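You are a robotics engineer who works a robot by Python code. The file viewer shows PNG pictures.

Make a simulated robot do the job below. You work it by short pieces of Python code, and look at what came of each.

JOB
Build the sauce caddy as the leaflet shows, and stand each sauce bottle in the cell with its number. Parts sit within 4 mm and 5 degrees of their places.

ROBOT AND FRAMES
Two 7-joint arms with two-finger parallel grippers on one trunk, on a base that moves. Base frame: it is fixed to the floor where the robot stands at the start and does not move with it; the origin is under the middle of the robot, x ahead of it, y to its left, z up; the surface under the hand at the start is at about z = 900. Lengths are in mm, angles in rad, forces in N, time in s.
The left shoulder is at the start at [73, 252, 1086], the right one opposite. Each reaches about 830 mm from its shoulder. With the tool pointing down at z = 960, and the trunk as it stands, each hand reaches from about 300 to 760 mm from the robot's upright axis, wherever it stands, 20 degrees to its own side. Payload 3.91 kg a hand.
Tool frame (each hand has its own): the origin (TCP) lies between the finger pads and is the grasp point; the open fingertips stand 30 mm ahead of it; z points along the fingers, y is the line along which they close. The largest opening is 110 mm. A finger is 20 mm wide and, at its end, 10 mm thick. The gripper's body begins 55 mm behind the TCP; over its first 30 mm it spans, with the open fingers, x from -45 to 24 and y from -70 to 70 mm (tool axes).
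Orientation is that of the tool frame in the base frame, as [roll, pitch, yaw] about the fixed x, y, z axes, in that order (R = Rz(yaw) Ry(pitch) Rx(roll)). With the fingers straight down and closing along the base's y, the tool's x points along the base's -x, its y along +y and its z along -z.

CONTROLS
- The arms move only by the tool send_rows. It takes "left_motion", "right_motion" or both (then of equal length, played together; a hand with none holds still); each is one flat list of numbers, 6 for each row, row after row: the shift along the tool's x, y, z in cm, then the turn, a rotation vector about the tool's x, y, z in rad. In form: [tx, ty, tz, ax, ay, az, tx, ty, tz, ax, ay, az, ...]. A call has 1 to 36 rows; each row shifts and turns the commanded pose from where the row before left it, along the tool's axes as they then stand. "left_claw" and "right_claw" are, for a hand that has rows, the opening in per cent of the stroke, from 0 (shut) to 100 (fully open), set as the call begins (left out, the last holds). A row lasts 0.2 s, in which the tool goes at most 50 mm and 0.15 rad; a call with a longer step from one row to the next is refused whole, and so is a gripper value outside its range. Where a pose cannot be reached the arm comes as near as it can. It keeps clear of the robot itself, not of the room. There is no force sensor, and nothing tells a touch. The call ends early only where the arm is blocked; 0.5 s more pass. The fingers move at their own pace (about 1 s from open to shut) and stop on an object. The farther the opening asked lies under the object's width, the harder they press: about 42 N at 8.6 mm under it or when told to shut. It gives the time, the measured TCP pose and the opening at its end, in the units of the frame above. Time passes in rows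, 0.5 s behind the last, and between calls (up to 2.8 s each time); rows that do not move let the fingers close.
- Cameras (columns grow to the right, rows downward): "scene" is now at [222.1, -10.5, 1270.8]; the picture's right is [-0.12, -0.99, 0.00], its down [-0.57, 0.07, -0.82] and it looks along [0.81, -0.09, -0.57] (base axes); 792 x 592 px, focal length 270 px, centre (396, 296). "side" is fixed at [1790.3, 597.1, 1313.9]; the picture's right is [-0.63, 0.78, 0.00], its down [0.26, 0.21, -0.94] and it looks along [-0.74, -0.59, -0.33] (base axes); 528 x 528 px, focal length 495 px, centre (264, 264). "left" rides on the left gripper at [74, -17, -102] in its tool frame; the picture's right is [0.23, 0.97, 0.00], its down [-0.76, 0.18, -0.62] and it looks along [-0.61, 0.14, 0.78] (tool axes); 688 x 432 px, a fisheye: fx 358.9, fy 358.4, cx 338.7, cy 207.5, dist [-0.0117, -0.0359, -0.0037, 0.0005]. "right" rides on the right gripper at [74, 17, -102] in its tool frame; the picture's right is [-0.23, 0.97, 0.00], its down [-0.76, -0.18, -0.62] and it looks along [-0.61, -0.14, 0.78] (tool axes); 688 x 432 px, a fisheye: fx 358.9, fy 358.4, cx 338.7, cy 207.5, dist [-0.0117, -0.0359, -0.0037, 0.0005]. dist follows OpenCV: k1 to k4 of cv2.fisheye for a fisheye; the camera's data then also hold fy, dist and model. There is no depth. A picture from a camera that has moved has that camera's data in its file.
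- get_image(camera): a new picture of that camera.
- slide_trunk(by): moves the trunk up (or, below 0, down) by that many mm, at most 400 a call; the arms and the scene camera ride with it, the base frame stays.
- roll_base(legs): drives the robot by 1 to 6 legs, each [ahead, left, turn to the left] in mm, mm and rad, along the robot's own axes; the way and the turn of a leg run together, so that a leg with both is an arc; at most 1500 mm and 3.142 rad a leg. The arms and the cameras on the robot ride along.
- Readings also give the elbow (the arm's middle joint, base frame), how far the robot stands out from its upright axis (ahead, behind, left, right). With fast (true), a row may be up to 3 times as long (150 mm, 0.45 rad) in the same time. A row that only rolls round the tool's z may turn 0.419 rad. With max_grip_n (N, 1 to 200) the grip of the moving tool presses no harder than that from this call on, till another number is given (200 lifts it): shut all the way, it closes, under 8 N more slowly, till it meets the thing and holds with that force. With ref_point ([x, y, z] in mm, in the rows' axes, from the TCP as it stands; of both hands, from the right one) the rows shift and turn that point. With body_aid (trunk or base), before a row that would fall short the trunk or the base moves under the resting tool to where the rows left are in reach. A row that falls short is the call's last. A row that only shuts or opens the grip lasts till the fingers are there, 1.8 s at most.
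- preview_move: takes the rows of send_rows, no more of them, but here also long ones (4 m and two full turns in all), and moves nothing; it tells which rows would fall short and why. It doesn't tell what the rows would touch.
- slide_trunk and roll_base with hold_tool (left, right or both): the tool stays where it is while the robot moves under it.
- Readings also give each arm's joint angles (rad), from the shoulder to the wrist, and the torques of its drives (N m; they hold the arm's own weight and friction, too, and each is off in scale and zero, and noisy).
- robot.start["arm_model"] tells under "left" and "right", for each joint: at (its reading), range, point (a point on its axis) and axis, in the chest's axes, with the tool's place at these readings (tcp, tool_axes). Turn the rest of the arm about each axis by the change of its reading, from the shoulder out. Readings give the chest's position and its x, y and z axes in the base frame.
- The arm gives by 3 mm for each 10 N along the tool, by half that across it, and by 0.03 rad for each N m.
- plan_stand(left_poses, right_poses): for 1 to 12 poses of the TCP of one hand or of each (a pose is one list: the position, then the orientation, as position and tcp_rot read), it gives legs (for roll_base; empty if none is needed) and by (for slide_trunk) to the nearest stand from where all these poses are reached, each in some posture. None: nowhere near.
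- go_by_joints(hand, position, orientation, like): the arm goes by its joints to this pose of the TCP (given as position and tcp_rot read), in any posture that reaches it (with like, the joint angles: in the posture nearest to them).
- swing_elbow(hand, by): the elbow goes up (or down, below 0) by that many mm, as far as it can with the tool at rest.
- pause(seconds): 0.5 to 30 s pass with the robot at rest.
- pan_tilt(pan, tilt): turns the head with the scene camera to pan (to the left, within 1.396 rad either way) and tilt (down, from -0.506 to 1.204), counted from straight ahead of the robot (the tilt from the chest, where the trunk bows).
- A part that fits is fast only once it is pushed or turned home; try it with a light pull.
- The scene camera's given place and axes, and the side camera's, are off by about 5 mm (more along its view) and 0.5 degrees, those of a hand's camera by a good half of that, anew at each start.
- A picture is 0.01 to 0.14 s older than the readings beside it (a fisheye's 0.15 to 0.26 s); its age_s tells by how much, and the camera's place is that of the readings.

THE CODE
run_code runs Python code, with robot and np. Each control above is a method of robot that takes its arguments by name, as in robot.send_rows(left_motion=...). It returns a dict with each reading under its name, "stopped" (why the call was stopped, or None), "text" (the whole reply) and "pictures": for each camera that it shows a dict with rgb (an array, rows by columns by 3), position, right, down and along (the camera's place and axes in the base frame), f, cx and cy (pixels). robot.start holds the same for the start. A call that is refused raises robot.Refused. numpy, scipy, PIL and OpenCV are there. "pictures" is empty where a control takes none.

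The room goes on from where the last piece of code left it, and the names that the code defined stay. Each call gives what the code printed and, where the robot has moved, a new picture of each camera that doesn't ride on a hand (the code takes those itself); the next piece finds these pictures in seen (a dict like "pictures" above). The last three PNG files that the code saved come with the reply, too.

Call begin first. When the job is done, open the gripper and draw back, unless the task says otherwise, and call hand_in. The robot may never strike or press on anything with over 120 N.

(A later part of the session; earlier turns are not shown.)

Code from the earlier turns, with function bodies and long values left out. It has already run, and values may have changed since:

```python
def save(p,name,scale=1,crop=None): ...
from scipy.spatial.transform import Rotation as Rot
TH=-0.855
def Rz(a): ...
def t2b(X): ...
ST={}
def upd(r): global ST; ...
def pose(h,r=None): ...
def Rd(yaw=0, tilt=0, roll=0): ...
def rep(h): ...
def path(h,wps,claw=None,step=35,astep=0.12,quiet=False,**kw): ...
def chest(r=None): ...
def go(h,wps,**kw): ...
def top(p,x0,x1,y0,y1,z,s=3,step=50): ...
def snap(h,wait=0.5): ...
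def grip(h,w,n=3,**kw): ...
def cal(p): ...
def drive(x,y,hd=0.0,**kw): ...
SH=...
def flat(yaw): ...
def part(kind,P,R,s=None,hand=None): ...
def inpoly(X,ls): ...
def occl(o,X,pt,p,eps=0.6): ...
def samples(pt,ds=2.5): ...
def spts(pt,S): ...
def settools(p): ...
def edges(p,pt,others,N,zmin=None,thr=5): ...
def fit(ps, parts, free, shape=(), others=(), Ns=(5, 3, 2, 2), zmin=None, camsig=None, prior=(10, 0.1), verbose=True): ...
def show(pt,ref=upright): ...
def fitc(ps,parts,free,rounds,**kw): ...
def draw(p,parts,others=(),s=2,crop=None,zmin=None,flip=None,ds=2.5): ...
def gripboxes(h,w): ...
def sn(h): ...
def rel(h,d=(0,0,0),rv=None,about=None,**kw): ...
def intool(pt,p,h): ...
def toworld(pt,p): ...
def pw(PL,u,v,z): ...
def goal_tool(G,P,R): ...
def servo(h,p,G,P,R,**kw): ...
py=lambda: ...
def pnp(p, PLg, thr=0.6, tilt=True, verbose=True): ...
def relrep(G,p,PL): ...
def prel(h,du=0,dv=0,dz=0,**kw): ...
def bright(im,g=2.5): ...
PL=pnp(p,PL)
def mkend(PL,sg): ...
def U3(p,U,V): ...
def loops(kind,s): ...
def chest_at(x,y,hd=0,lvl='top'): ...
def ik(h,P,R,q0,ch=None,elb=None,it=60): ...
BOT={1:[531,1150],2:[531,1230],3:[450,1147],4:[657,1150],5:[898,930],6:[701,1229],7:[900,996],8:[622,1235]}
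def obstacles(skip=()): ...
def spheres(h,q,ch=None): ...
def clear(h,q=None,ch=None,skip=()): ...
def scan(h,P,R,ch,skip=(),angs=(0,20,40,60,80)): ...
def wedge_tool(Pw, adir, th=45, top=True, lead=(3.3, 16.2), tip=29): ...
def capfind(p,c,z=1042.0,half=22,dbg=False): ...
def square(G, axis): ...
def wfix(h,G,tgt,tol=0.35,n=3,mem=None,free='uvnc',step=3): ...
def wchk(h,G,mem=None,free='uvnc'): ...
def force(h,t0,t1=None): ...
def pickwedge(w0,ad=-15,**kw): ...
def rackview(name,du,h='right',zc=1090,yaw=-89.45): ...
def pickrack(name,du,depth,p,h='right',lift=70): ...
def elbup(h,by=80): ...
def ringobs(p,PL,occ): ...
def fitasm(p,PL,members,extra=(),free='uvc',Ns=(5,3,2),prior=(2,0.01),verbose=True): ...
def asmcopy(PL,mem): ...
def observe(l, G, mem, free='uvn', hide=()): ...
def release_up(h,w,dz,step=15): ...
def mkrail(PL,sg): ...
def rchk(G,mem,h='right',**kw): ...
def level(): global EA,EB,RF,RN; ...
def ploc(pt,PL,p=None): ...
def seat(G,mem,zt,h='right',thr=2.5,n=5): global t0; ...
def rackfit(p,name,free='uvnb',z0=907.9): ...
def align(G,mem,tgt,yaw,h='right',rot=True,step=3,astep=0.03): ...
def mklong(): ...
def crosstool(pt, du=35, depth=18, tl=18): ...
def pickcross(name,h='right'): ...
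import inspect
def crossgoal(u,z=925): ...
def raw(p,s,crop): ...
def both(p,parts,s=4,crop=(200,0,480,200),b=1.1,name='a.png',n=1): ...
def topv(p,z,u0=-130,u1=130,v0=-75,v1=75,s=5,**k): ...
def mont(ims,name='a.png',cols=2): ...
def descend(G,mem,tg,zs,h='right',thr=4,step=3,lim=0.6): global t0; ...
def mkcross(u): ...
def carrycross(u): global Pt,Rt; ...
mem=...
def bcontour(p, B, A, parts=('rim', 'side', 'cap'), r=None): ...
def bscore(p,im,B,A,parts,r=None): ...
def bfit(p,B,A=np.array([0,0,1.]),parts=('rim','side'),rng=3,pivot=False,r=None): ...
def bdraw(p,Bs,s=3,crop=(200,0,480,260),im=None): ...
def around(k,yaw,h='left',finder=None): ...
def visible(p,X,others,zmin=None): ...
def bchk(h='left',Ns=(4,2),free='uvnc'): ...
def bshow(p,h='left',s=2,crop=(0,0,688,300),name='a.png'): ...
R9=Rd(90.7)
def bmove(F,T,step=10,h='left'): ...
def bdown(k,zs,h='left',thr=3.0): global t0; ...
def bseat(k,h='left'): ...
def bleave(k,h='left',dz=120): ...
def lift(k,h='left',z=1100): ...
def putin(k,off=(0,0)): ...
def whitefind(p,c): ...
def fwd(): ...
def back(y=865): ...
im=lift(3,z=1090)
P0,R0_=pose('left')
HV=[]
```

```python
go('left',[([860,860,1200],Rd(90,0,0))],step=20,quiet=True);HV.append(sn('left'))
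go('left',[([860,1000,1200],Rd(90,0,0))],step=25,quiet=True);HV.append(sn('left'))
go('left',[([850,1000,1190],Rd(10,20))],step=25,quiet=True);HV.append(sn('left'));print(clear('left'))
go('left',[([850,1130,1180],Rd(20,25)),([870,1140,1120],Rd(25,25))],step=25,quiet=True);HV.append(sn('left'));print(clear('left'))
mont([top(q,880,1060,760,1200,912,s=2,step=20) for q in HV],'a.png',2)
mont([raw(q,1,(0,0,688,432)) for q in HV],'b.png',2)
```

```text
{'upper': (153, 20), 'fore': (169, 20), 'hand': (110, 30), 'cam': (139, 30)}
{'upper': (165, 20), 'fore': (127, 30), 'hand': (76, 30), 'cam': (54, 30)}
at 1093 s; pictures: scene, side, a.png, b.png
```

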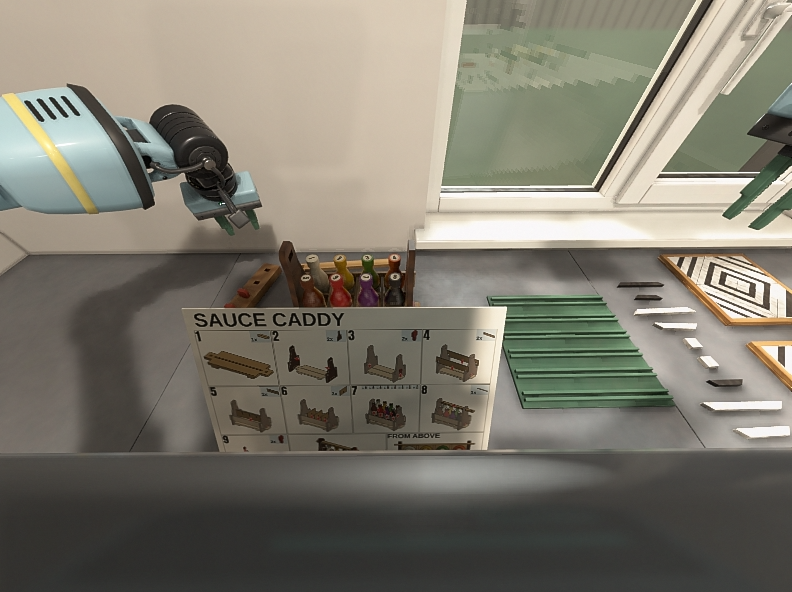

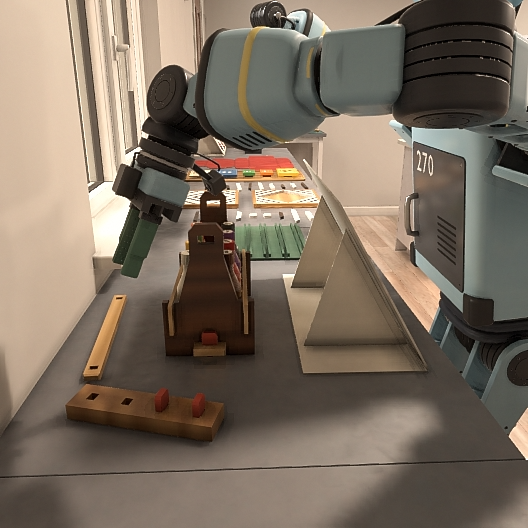

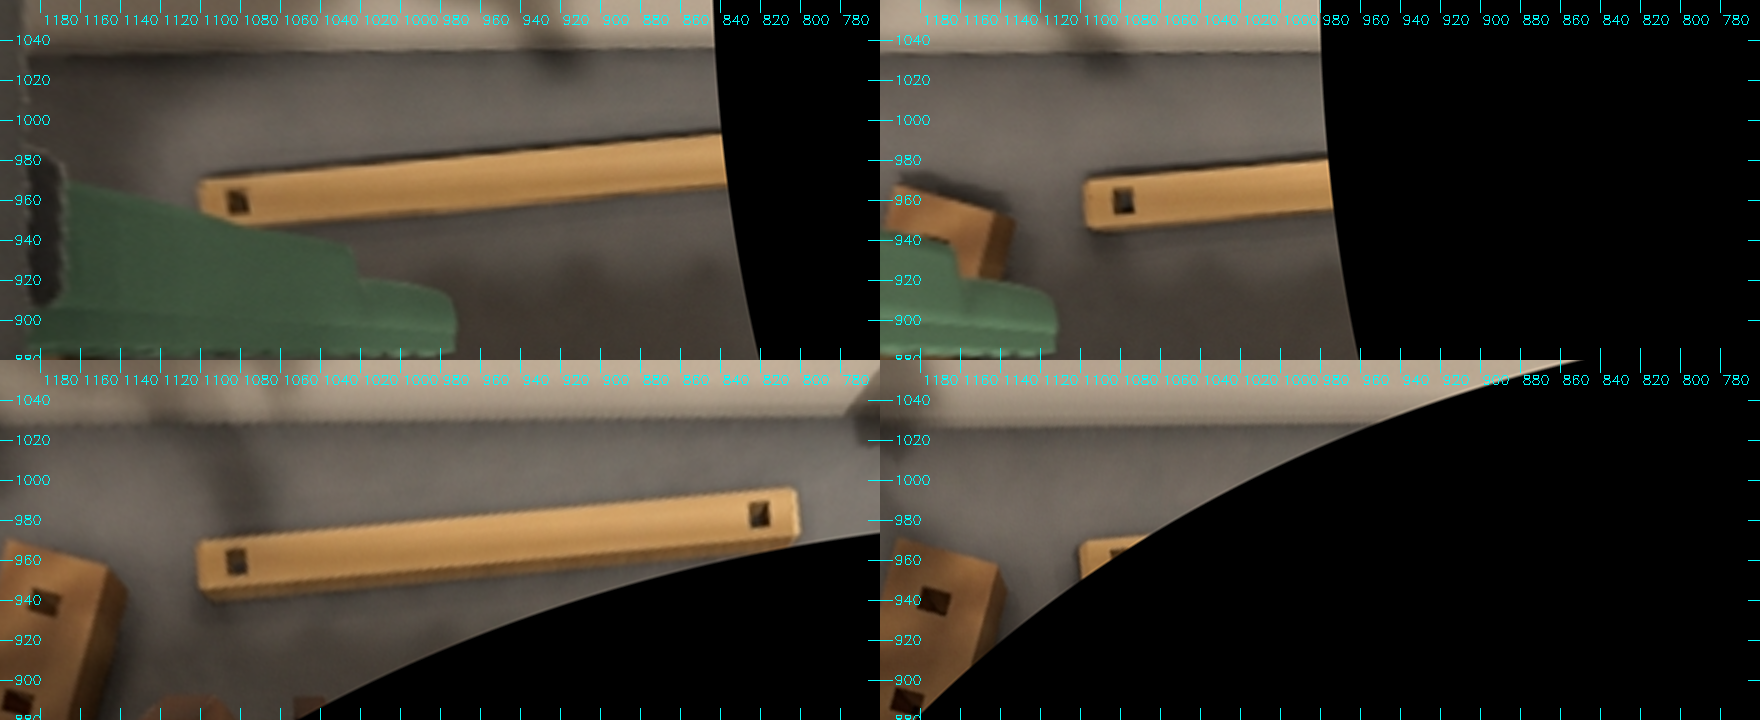

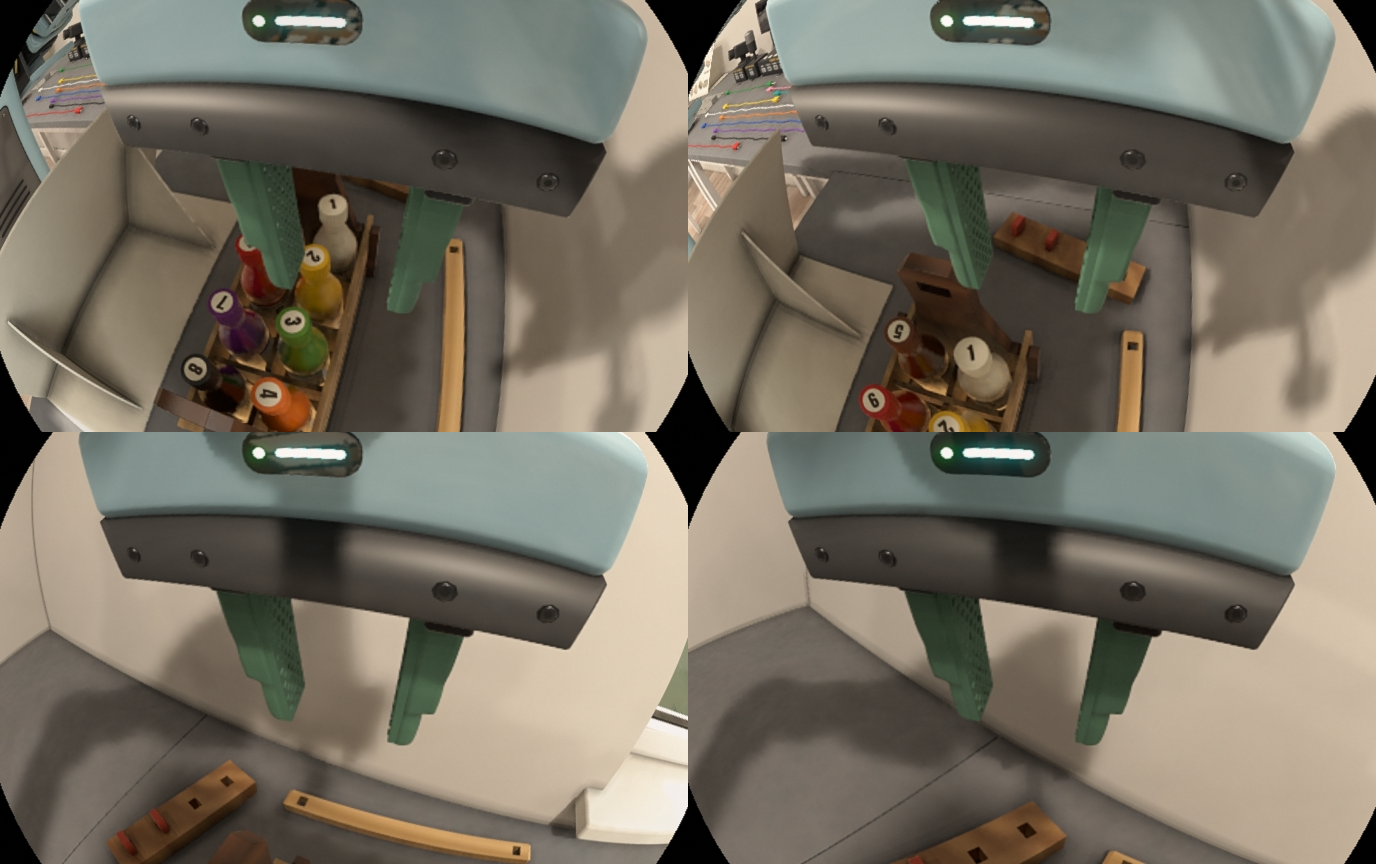

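```python
HD=part('handle',[971.3,951,906],flat(4.9))
fit(HV[:3],[HD],['uvc'],shape=[('handle',k) for k in ('L','W','hu','hl','hw')],others=[PL]+mem,Ns=(4,3,2),camsig=(1,0.003))
HD['s']=SH['handle'];print(HD['P'],np.degrees(np.arctan2(HD['R'][0,0],-HD['R'][1,0])),SH['handle'])
Pg=HD['P']+HD['R']@[-130,0,0];Pg[2]=931;Rg=Rd(94.9)
Pb=t2b(Pg);Rb=Rz(TH)@Rg
r=robot.plan_stand(left_poses=[[*map(float,Pb),*map(float,Rot.from_matrix(Rb).as_euler('xyz'))]]);print(r['text'])
print([ (k,v) for k,v in ST.items() if 'stand' in k])
mont([top(q,1000,1060,940,1140,900,s=6,step=10) for q in HV[:2]],'a.png',1)
```

```text
fit n 753 med|r| 0.16 inl 0.84 sd [1.28 0.98 0.23 0.53 0.07 0.5  0.62 0.79]
[970.99 949.54 906.  ] 5.050084452624937 {'L': 150.83, 'W': 12.11, 'hu': 131.35, 'hl': 10.03, 'hw': 12.49, 't': 12.0}
legs: [[0.0, 0.0, -0.262]]
by: -100.0
[('stands out', [614.0, 280.0, 535.0, 620.0])]
at 1093 s; pictures: scene, side, a.png
```

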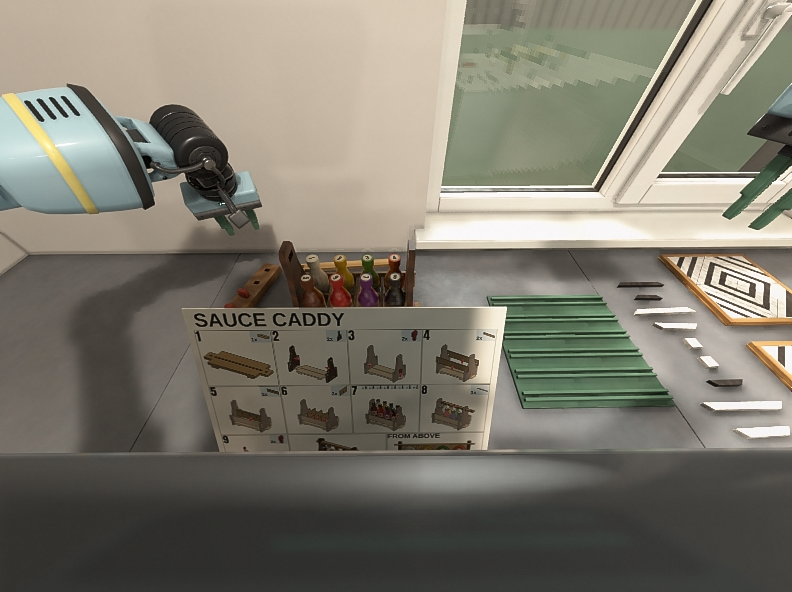

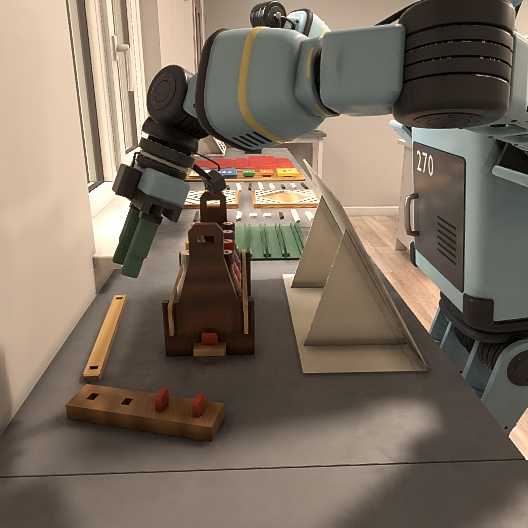

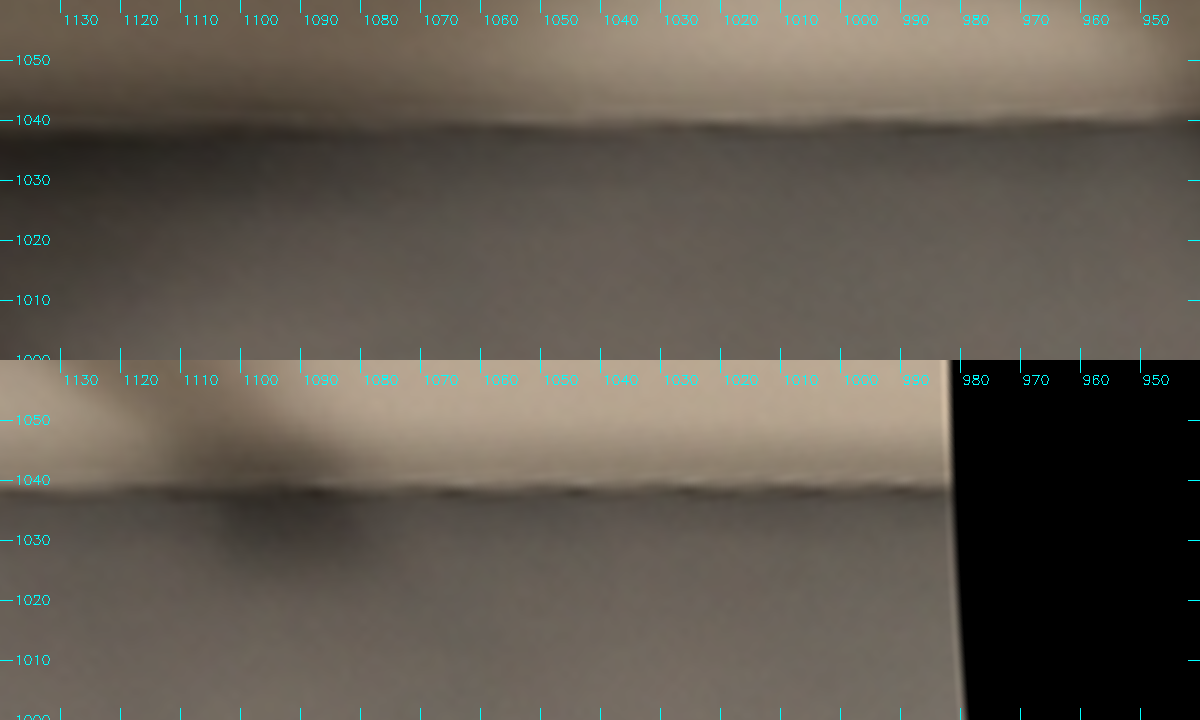

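```python
print(chest())
src=inspect.getsource(clear).replace('1025-S','1038-S');exec(src)
```

```text
(array([ 269.87,  821.27, 1262.4 ]), array([[ 0.99,  0.  ,  0.12],
       [-0.  ,  1.  , -0.  ],
       [-0.12,  0.  ,  0.99]]))
at 1093 s; pictures: none, as the robot has not moved
```

```python
Pg=HD['P']+HD['R']@[-139,0,0];Pg[2]=931;Rg=Rd(95.05);print(Pg)
for a in [(295,920,-15,'top'),(295,945,-12,'top'),(295,945,0,'mid'),(295,945,-8,'mid')]:
    print(a);scan('left',Pg,Rg,chest_at(*a),angs=(10,40));scan('left',Pg+[-20,0,150],Rg,chest_at(*a),angs=(30,))
```

```text
[ 958.76 1088.    931.  ]
(295, 920, -15, 'top')
 dist 611
   10 err 0.0 [ 1.54  0.52 -1.74  0.82 -1.5   1.29 -0.92] [ 692. 1221. 1203.] {'upper': (62, 20), 'fore': (21, 'wall'), 'hand': (0, 'wall'), 'cam': (28, 'wall')}
   40 err 0.0 [ 1.75  0.44 -2.32  0.82 -1.    1.09 -0.99] [ 700. 1197. 1249.] {'upper': (67, 20), 'fore': (21, 'wall'), 'hand': (0, 'wall'), 'cam': (28, 'wall')}
 dist 576
   30 err 0.0 [ 2.04  0.58 -2.21  1.11 -1.11  1.32 -0.84] [ 681. 1246. 1336.] {'upper': (124, 20), 'fore': (41, 'wall'), 'hand': (20, 'wall'), 'cam': (48, 'wall')}
(295, 945, -12, 'top')
 dist 627
   10 err 0.0 [ 1.54  0.34 -1.75  0.63 -1.48  1.31 -0.98] [ 684. 1205. 1198.] {'upper': (58, 20), 'fore': (21, 'wall'), 'hand': (0, 'wall'), 'cam': (28, 'wall')}
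   40 err 0.0 [ 1.69  0.27 -2.29  0.63 -0.96  1.15 -1.04] [ 688. 1189. 1230.] {'upper': (59, 20), 'fore': (21, 'wall'), 'hand': (0, 'wall'), 'cam': (28, 'wall')}
 dist 593
   30 err 0.0 [ 1.99  0.44 -2.16  0.98 -1.09  1.34 -0.86] [ 677. 1243. 1326.] {'upper': (129, 20), 'fore': (41, 'wall'), 'hand': (20, 'wall'), 'cam': (48, 'wall')}
(295, 945, 0, 'mid')
 dist 627
   10 err 0.0 [ 1.91  0.12 -1.76  0.64 -1.43  1.44 -0.98] [ 677. 1209. 1158.] {'upper': (53, 20), 'fore': (21, 'wall'), 'hand': (0, 'wall'), 'cam': (28, 'wall')}
   40 err 0.0 [ 2.05  0.06 -2.27  0.64 -0.92  1.28 -1.04] [ 677. 1193. 1191.] {'upper': (43, 20), 'fore': (21, 'wall'), 'hand': (0, 'wall'), 'cam': (28, 'wall')}
 dist 613
   30 err 0.0 [ 2.29  0.16 -2.06  0.8  -1.03  1.52 -0.94] [ 662. 1224. 1272.] {'upper': (87, 20), 'fore': (41, 'wall'), 'hand': (20, 'wall'), 'cam': (48, 'wall')}
(295, 945, -8, 'mid')
 dist 591
   10 err 0.0 [ 1.94  0.44 -1.77  0.99 -1.46  1.41 -0.8 ] [ 705. 1257. 1168.] {'upper': (77, 20), 'fore': (21, 'wall'), 'hand': (0, 'wall'), 'cam': (28, 'wall')}
   40 err 0.0 [ 2.17  0.33 -2.32  0.99 -0.98  1.17 -0.89] [ 705. 1229. 1227.] {'upper': (67, 20), 'fore': (21, 'wall'), 'hand': (0, 'wall'), 'cam': (28, 'wall')}
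 dist 578
   30 err 0.0 [ 2.39  0.42 -2.14  1.1  -1.03  1.45 -0.82] [ 682. 1257. 1294.] {'upper': (99, 20), 'fore': (41, 'wall'), 'hand': (20, 'wall'), 'cam': (48, 'wall')}
at 1093 s; pictures: none, as the robot has not moved
```

```python
go('left',[([830,1160,1190],Rd(40,15)),([730,1180,1270],Rd(110,0))],claw=34,step=25);print(clear('left'))
drive(292,915,np.radians(-15));rep('left');rep('right');print(clear('left'),clear('right'))
```

```text
left P [ 728.1 1180.8 1268.3] rot(xyz vs down) [ -0.1   0.2 109.8] w 37.6 q [2.313, 0.956, -1.857, 1.576, -1.216, 1.794, -0.616] elb [ 468. 1328. 1381.]
{'upper': (222, 20), 'fore': (242, 20), 'hand': (183, 20), 'cam': (238, 'wall')}
base [301.7 913.1] hd -0.252 trunk [-515.0, 0.0] chest [ 284.  916. 1262.] head [0.0, 0.848] t 1098.6
left P [ 819.2 1148.8 1270.1] rot(xyz vs down) [-0.3  0.3 95.1] w 37.6 q [2.313, 0.956, -1.857, 1.574, -1.216, 1.796, -0.62] elb [ 604. 1354. 1381.]
right P [ 560.6  396.4 1280.4] rot(xyz vs down) [  0.1  -0.3 -74.8] w 15.7 q [2.426, 1.19, -1.864, 1.698, -1.257, 1.923, -1.569] elb [ 276.  349. 1354.]
{'upper': (174, 20), 'fore': (161, 'wall'), 'hand': (140, 'wall'), 'cam': (167, 'wall')} {'upper': (310, 20), 'fore': (349, 20), 'hand': (295, 20), 'cam': (271, 20)}
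at 1099 s; pictures: scene, side
```

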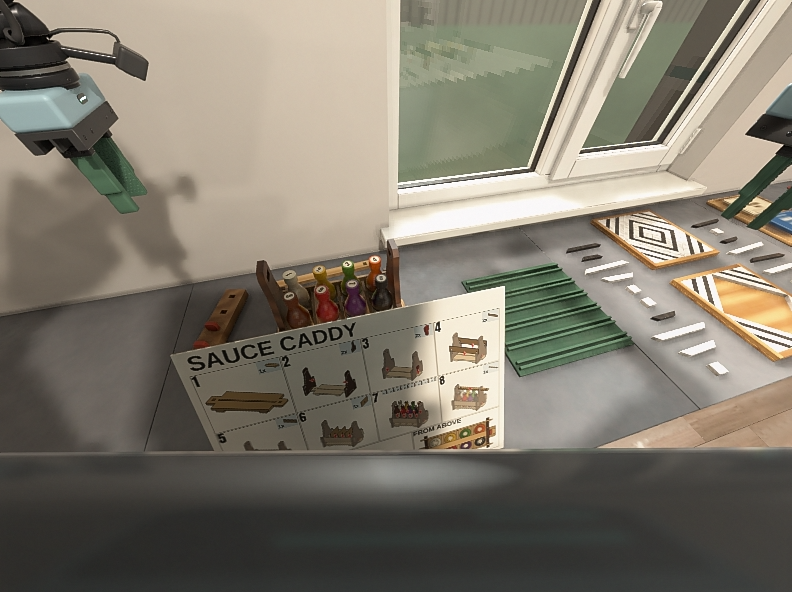

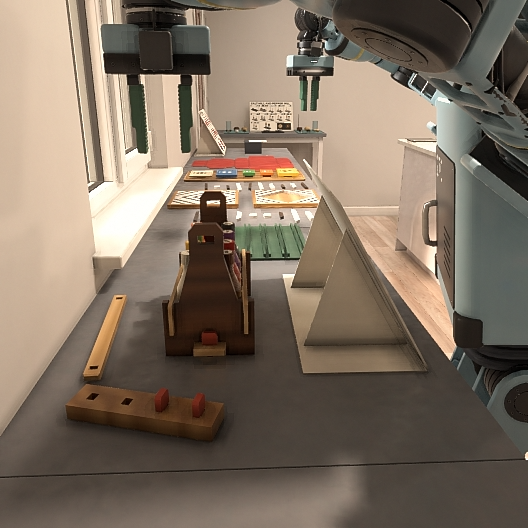

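```python
go('left',[([915,1100,1120],Rg),([940,1088,1010],Rg)],claw=34,step=18);print(clear('left'))
p=sn('left');hd=dict(HD);fit([p],[hd],['uvc'],Ns=(5,3,2),prior=(2,0.004));print(hd['P'],hd['P']+hd['R']@[-139,0,0],np.degrees(np.arctan2(hd['R'][0,0],-hd['R'][1,0])))
s=robot.get_image(camera='side')['pictures']['side']
mont([bright(draw(p,[hd],s=3,crop=(100,0,500,260)),1.1),raw(s,3,(0,130,300,420))],'a.png',1)
```

```text
left P [ 938.2 1088.2 1009.3] rot(xyz vs down) [-0.3  0.3 95.1] w 37.6 q [1.747, 0.63, -1.922, 1.075, -1.372, 1.318, -0.817] elb [ 684. 1250. 1270.]
{'upper': (99, 20), 'fore': (42, 'wall'), 'hand': (21, 'wall'), 'cam': (49, 'wall')}
fit n 76 med|r| 0.22 inl 0.96 sd [0.19 0.38 0.31]
[970.21 949.71 906.  ] [ 957.86 1088.16  906.  ] 5.097601167999223
at 1104 s; pictures: scene, side, a.png
```

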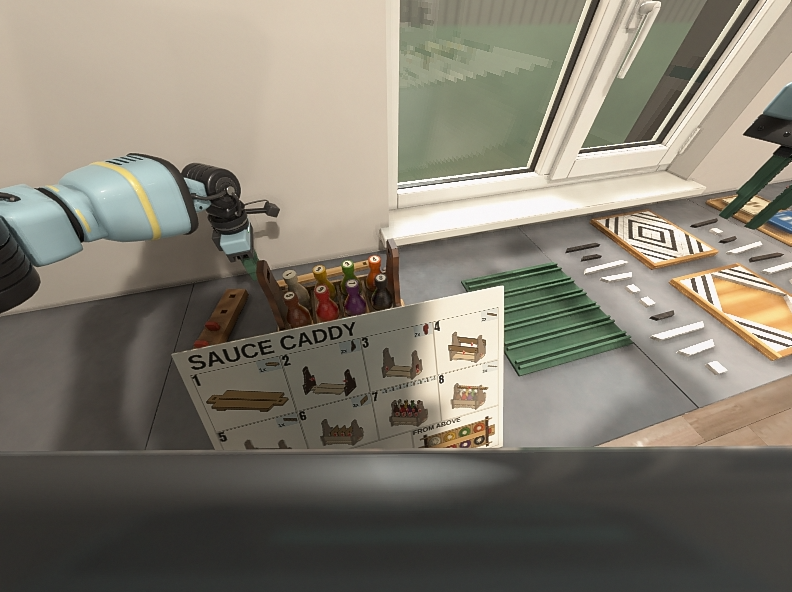

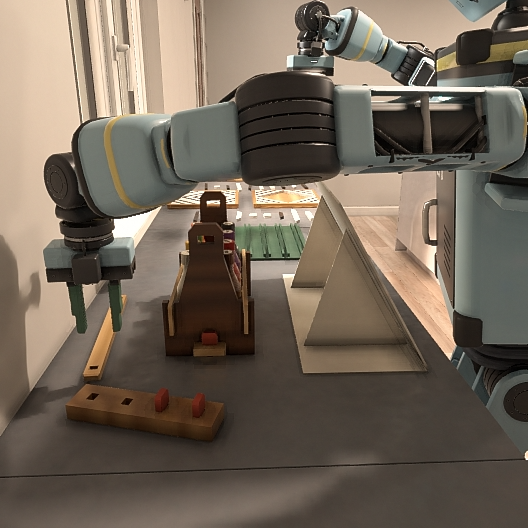

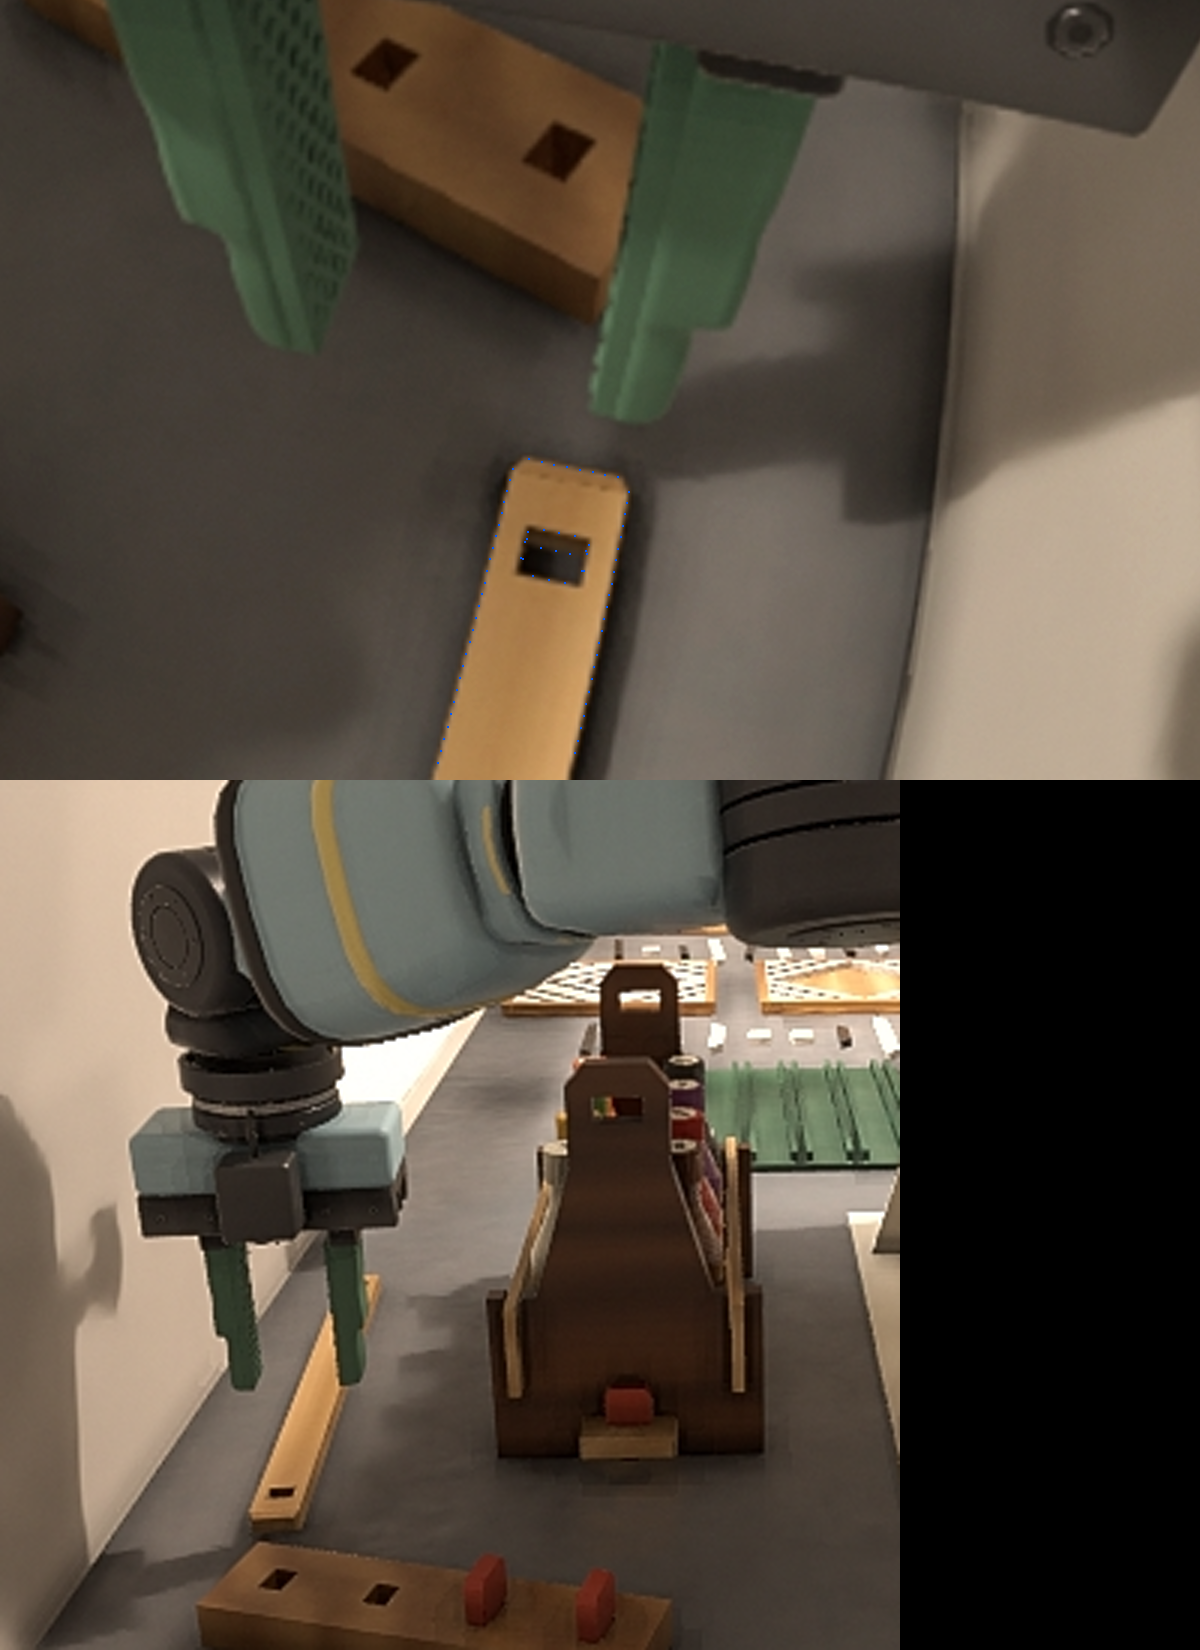

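```python
SG=-136.5
def htarget(hd,z): X=hd['P']+hd['R']@[SG,0,0];X[2]=z;return X
Rg=Rd(5.08+90)
path('left',[(htarget(hd,950),Rg)],step=10);print(clear('left'))
p=sn('left');fit([p],[hd],['uvnc'],Ns=(4,2),prior=(1.5,0.003));print(htarget(hd,hd['P'][2]),p['tools']['left'][0],np.degrees(np.arctan2(hd['R'][0,0],-hd['R'][1,0])))
t0=ST['left_joint torques']
rel('left',htarget(hd,935)-p['tools']['left'][0],step=4);print(force('left',t0))
p=sn('left');fit([p],[hd],['uvnc'],Ns=(4,2),prior=(1.5,0.003));print(htarget(hd,hd['P'][2]),p['tools']['left'][0],np.degrees(np.arctan2(hd['R'][0,0],-hd['R'][1,0])));print(clear('left'))
s=robot.get_image(camera='side')['pictures']['side']
mont([bright(draw(p,[hd],s=3,crop=(100,0,500,260)),1.3),raw(s,4,(0,230,300,420))],'a.png',1)
```

```text
left P [ 959.3 1086.   950.7] rot(xyz vs down) [ 0.1 -0.2 95. ] w 37.6 q [1.607, 0.508, -1.904, 0.813, -1.361, 1.262, -0.944] elb [ 693. 1213. 1230.]
{'upper': (64, 20), 'fore': (20, 'wall'), 'hand': (-1, 'wall'), 'cam': (27, 'wall')}
fit n 115 med|r| 0.26 inl 0.69 sd [0.36 0.25 0.61 0.19]
[ 958.28 1085.23  907.29] [ 959.47 1086.41  950.01] 5.095327631100722
left P [ 958.5 1085.7  934.4] rot(xyz vs down) [ 0.1 -0.2 95. ] w 37.6 q [1.576, 0.49, -1.902, 0.78, -1.361, 1.241, -0.956] elb [ 691. 1205. 1219.]
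[-0.3 -0.3  0.2]
fit n 119 med|r| 0.24 inl 0.73 sd [0.33 0.21 0.49 0.18]
[ 958.18 1086.28  907.26] [ 959.16 1086.6   934.57] 5.0790288357107185
{'upper': (58, 20), 'fore': (21, 'wall'), 'hand': (0, 'wall'), 'cam': (28, 'wall')}
at 1108 s; pictures: scene, side, a.png
```

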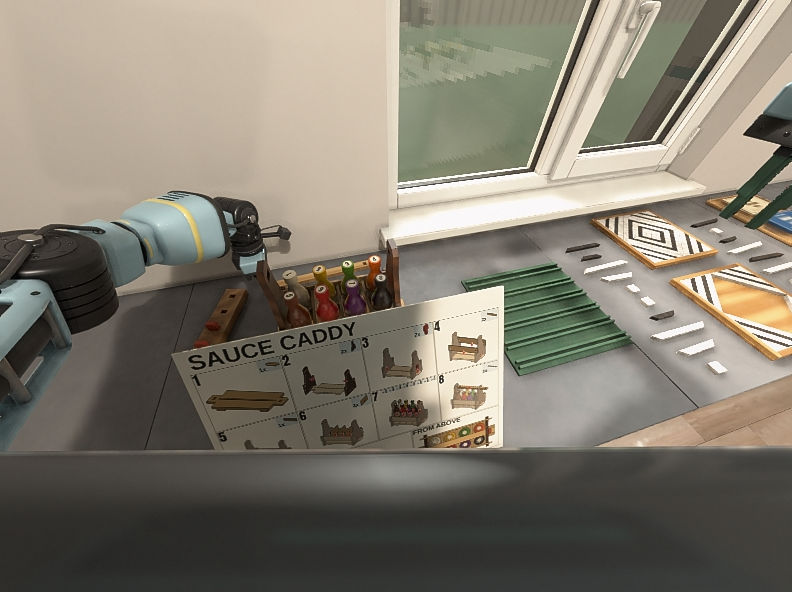

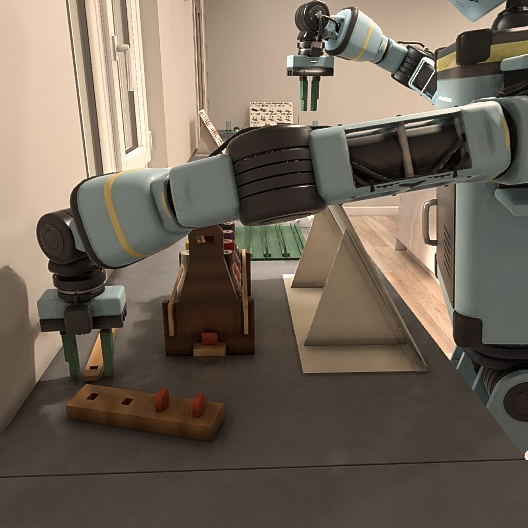

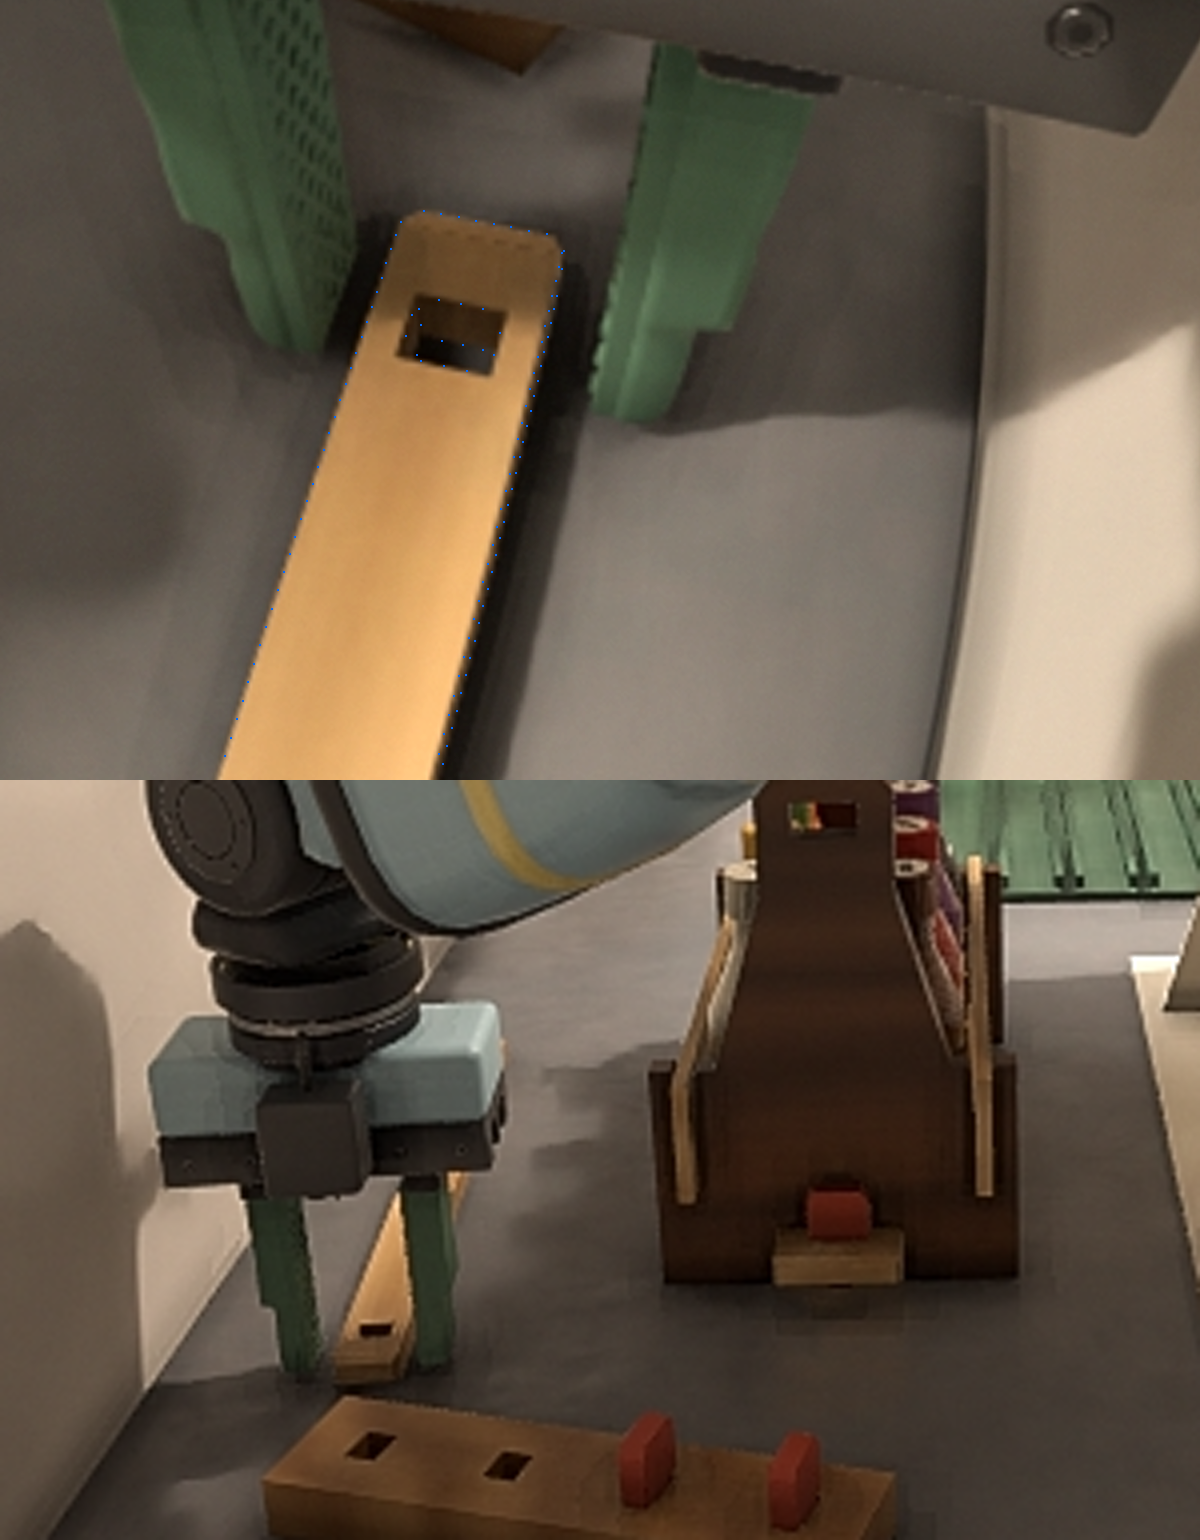

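```python
t0=ST['left_joint torques']
for i in range(4):
    P0,_=pose('left');rel('left',[-0.8 if i==0 else 0,0,-1.2],step=1.2,quiet=True);f=force('left',t0);print(pose('left')[0],f)
    if f[2]>1.5: rel('left',[0,0,1.0],step=1,quiet=True);break
    if pose('left')[0][2]<931.0: break
print('width',grip('left',0,7,max_grip_n=200));rep('left')
p=sn('left');fit([p],[hd],['uvnc'],Ns=(4,2),prior=(1.5,0.003));GH=intool(hd,p,'left');print(GH['P'],GH['R'].round(4))
s0=robot.get_image(camera='side')['pictures']['side']
rel('left',[0,0,15],step=3);p1=sn('left');s1=robot.get_image(camera='side')['pictures']['side']
g=dict(GH);fit([p1],[g],['unbc'],Ns=(4,2),prior=(1.5,0.02));print(g['P'],g['R'].round(4))
mont([bright(draw(p,[GH],s=3,crop=(200,0,480,260)),1.3),bright(draw(p1,[GH],s=3,crop=(200,0,480,260)),1.3)],'a.png',2)
```

```text
[ 958.82 1086.98  933.8 ] [-0.5  0.1  1.5]
[ 957.77 1086.84  931.6 ] [-0.2  0.7  0.8]
[ 957.76 1086.98  930.9 ] [-0.4  0.6  1.8]
width 23.1
left P [ 957.6 1086.7  931.6] rot(xyz vs down) [ 0.1 -0.2 95. ] w 23.1 q [1.574, 0.496, -1.904, 0.792, -1.365, 1.234, -0.949] elb [ 692. 1207. 1219.]
fit n 88 med|r| 0.24 inl 0.73 sd [0.36 0.24 0.54 0.22]
[137.27  -0.26  24.23] [[ 1. -0. -0.]
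 [-0. -1.  0.]
 [-0. -0. -1.]]
left P [ 957.1 1086.6  947.5] rot(xyz vs down) [ 0.1 -0.3 95. ] w 23.1 q [1.625, 0.51, -1.95, 0.836, -1.332, 1.239, -0.93] elb [ 693. 1213. 1231.]
fit n 94 med|r| 0.23 inl 0.8 sd [0.39 0.89 0.85 0.1 ]
[137.54  -0.26  24.38] [[ 1. -0. -0.]
 [-0. -1.  0.]
 [-0. -0. -1.]]
at 1114 s; pictures: scene, side, a.png
```

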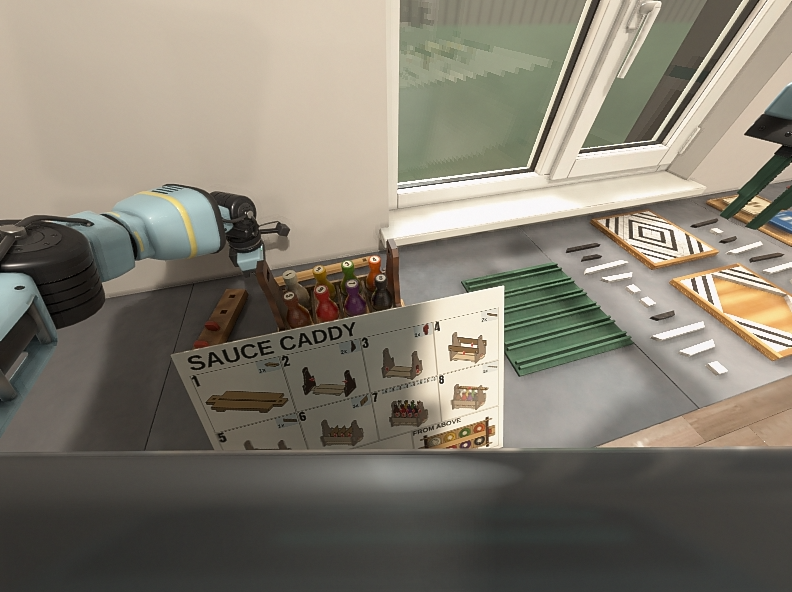

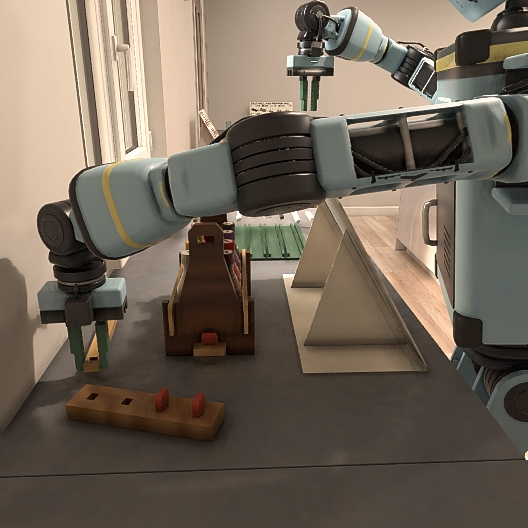

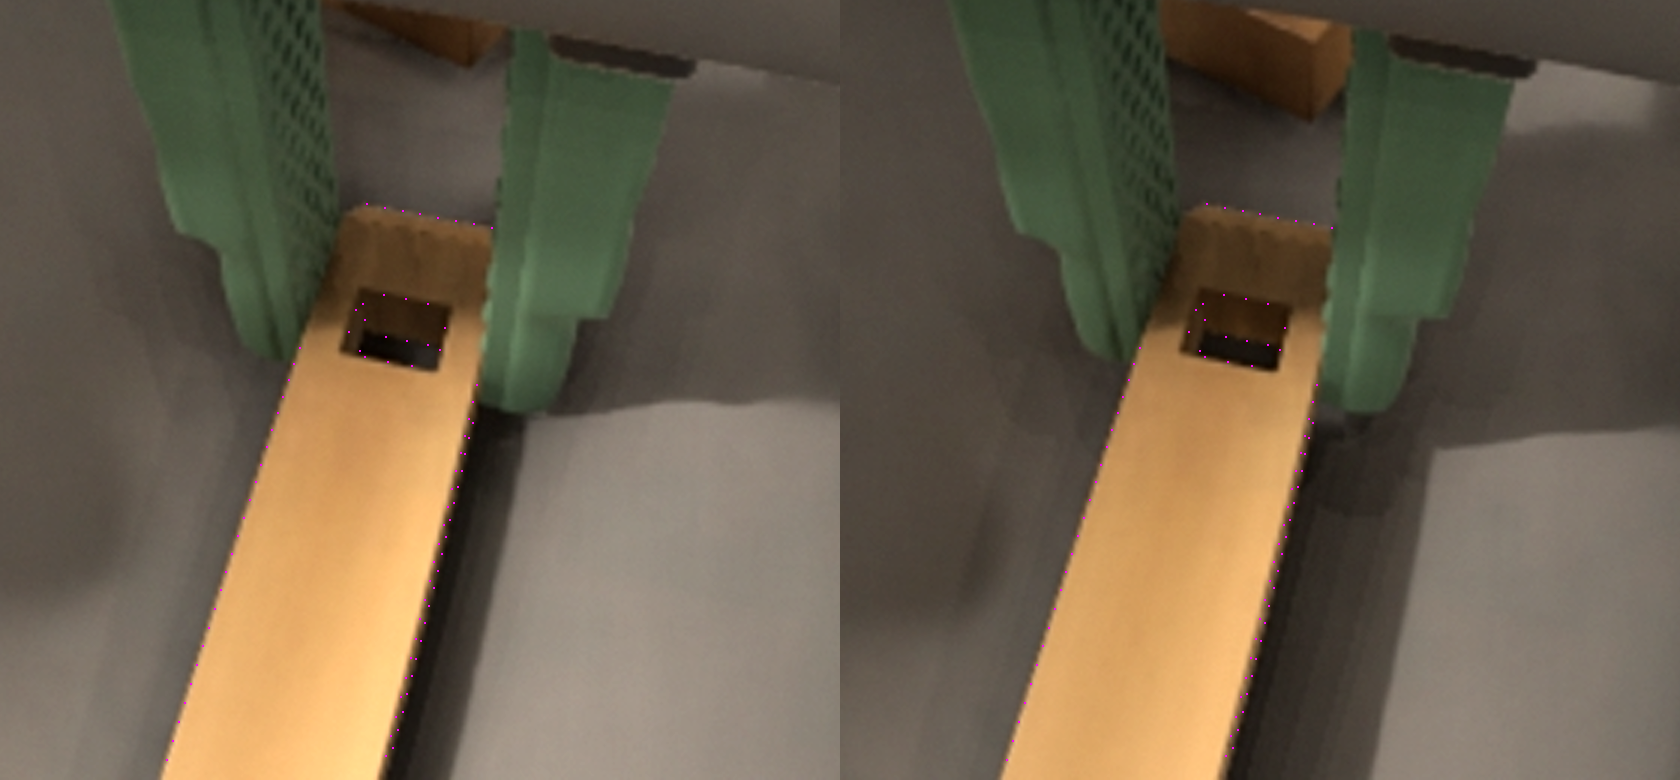

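```python
P0,R0_=pose('left')
go('left',[(P0+[-30,22,12],R0_),(P0+[-35,40,100],R0_)],step=10);print(clear('left'))
pa=sn('left');sa=settools(cal(snap('side'))) if False else robot.get_image(camera='side')['pictures']['side']
upd(robot.pause(seconds=8));pb=sn('left');sb=robot.get_image(camera='side')['pictures']['side']
for q in (pa,pb):
    g=dict(GH);fit([q],[g],['unbc'],Ns=(4,2),prior=(1.5,0.02));print(g['P'],np.degrees(Rot.from_matrix(g['R']@GH['R'].T).as_rotvec()).round(2))
mont([raw(sa,5,(50,210,190,350)),raw(sb,5,(50,210,190,350))],'a.png',2)
```

```text
left P [ 922.  1126.3 1048. ] rot(xyz vs down) [ 0.1 -0.3 95. ] w 23.1 q [1.847, 0.757, -1.941, 1.223, -1.372, 1.375, -0.805] elb [ 668. 1293. 1291.]
{'upper': (127, 20), 'fore': (58, 'wall'), 'hand': (37, 'wall'), 'cam': (65, 'wall')}
fit n 88 med|r| 0.31 inl 0.81 sd [0.43 0.93 0.94 0.1 ]
[137.55  -0.26  24.65] [-0.   -0.38 -0.01]
fit n 89 med|r| 0.25 inl 0.82 sd [0.43 0.93 0.94 0.1 ]
[137.49  -0.26  24.54] [-0.   -0.29 -0.02]
at 1126 s; pictures: scene, side, a.png
```

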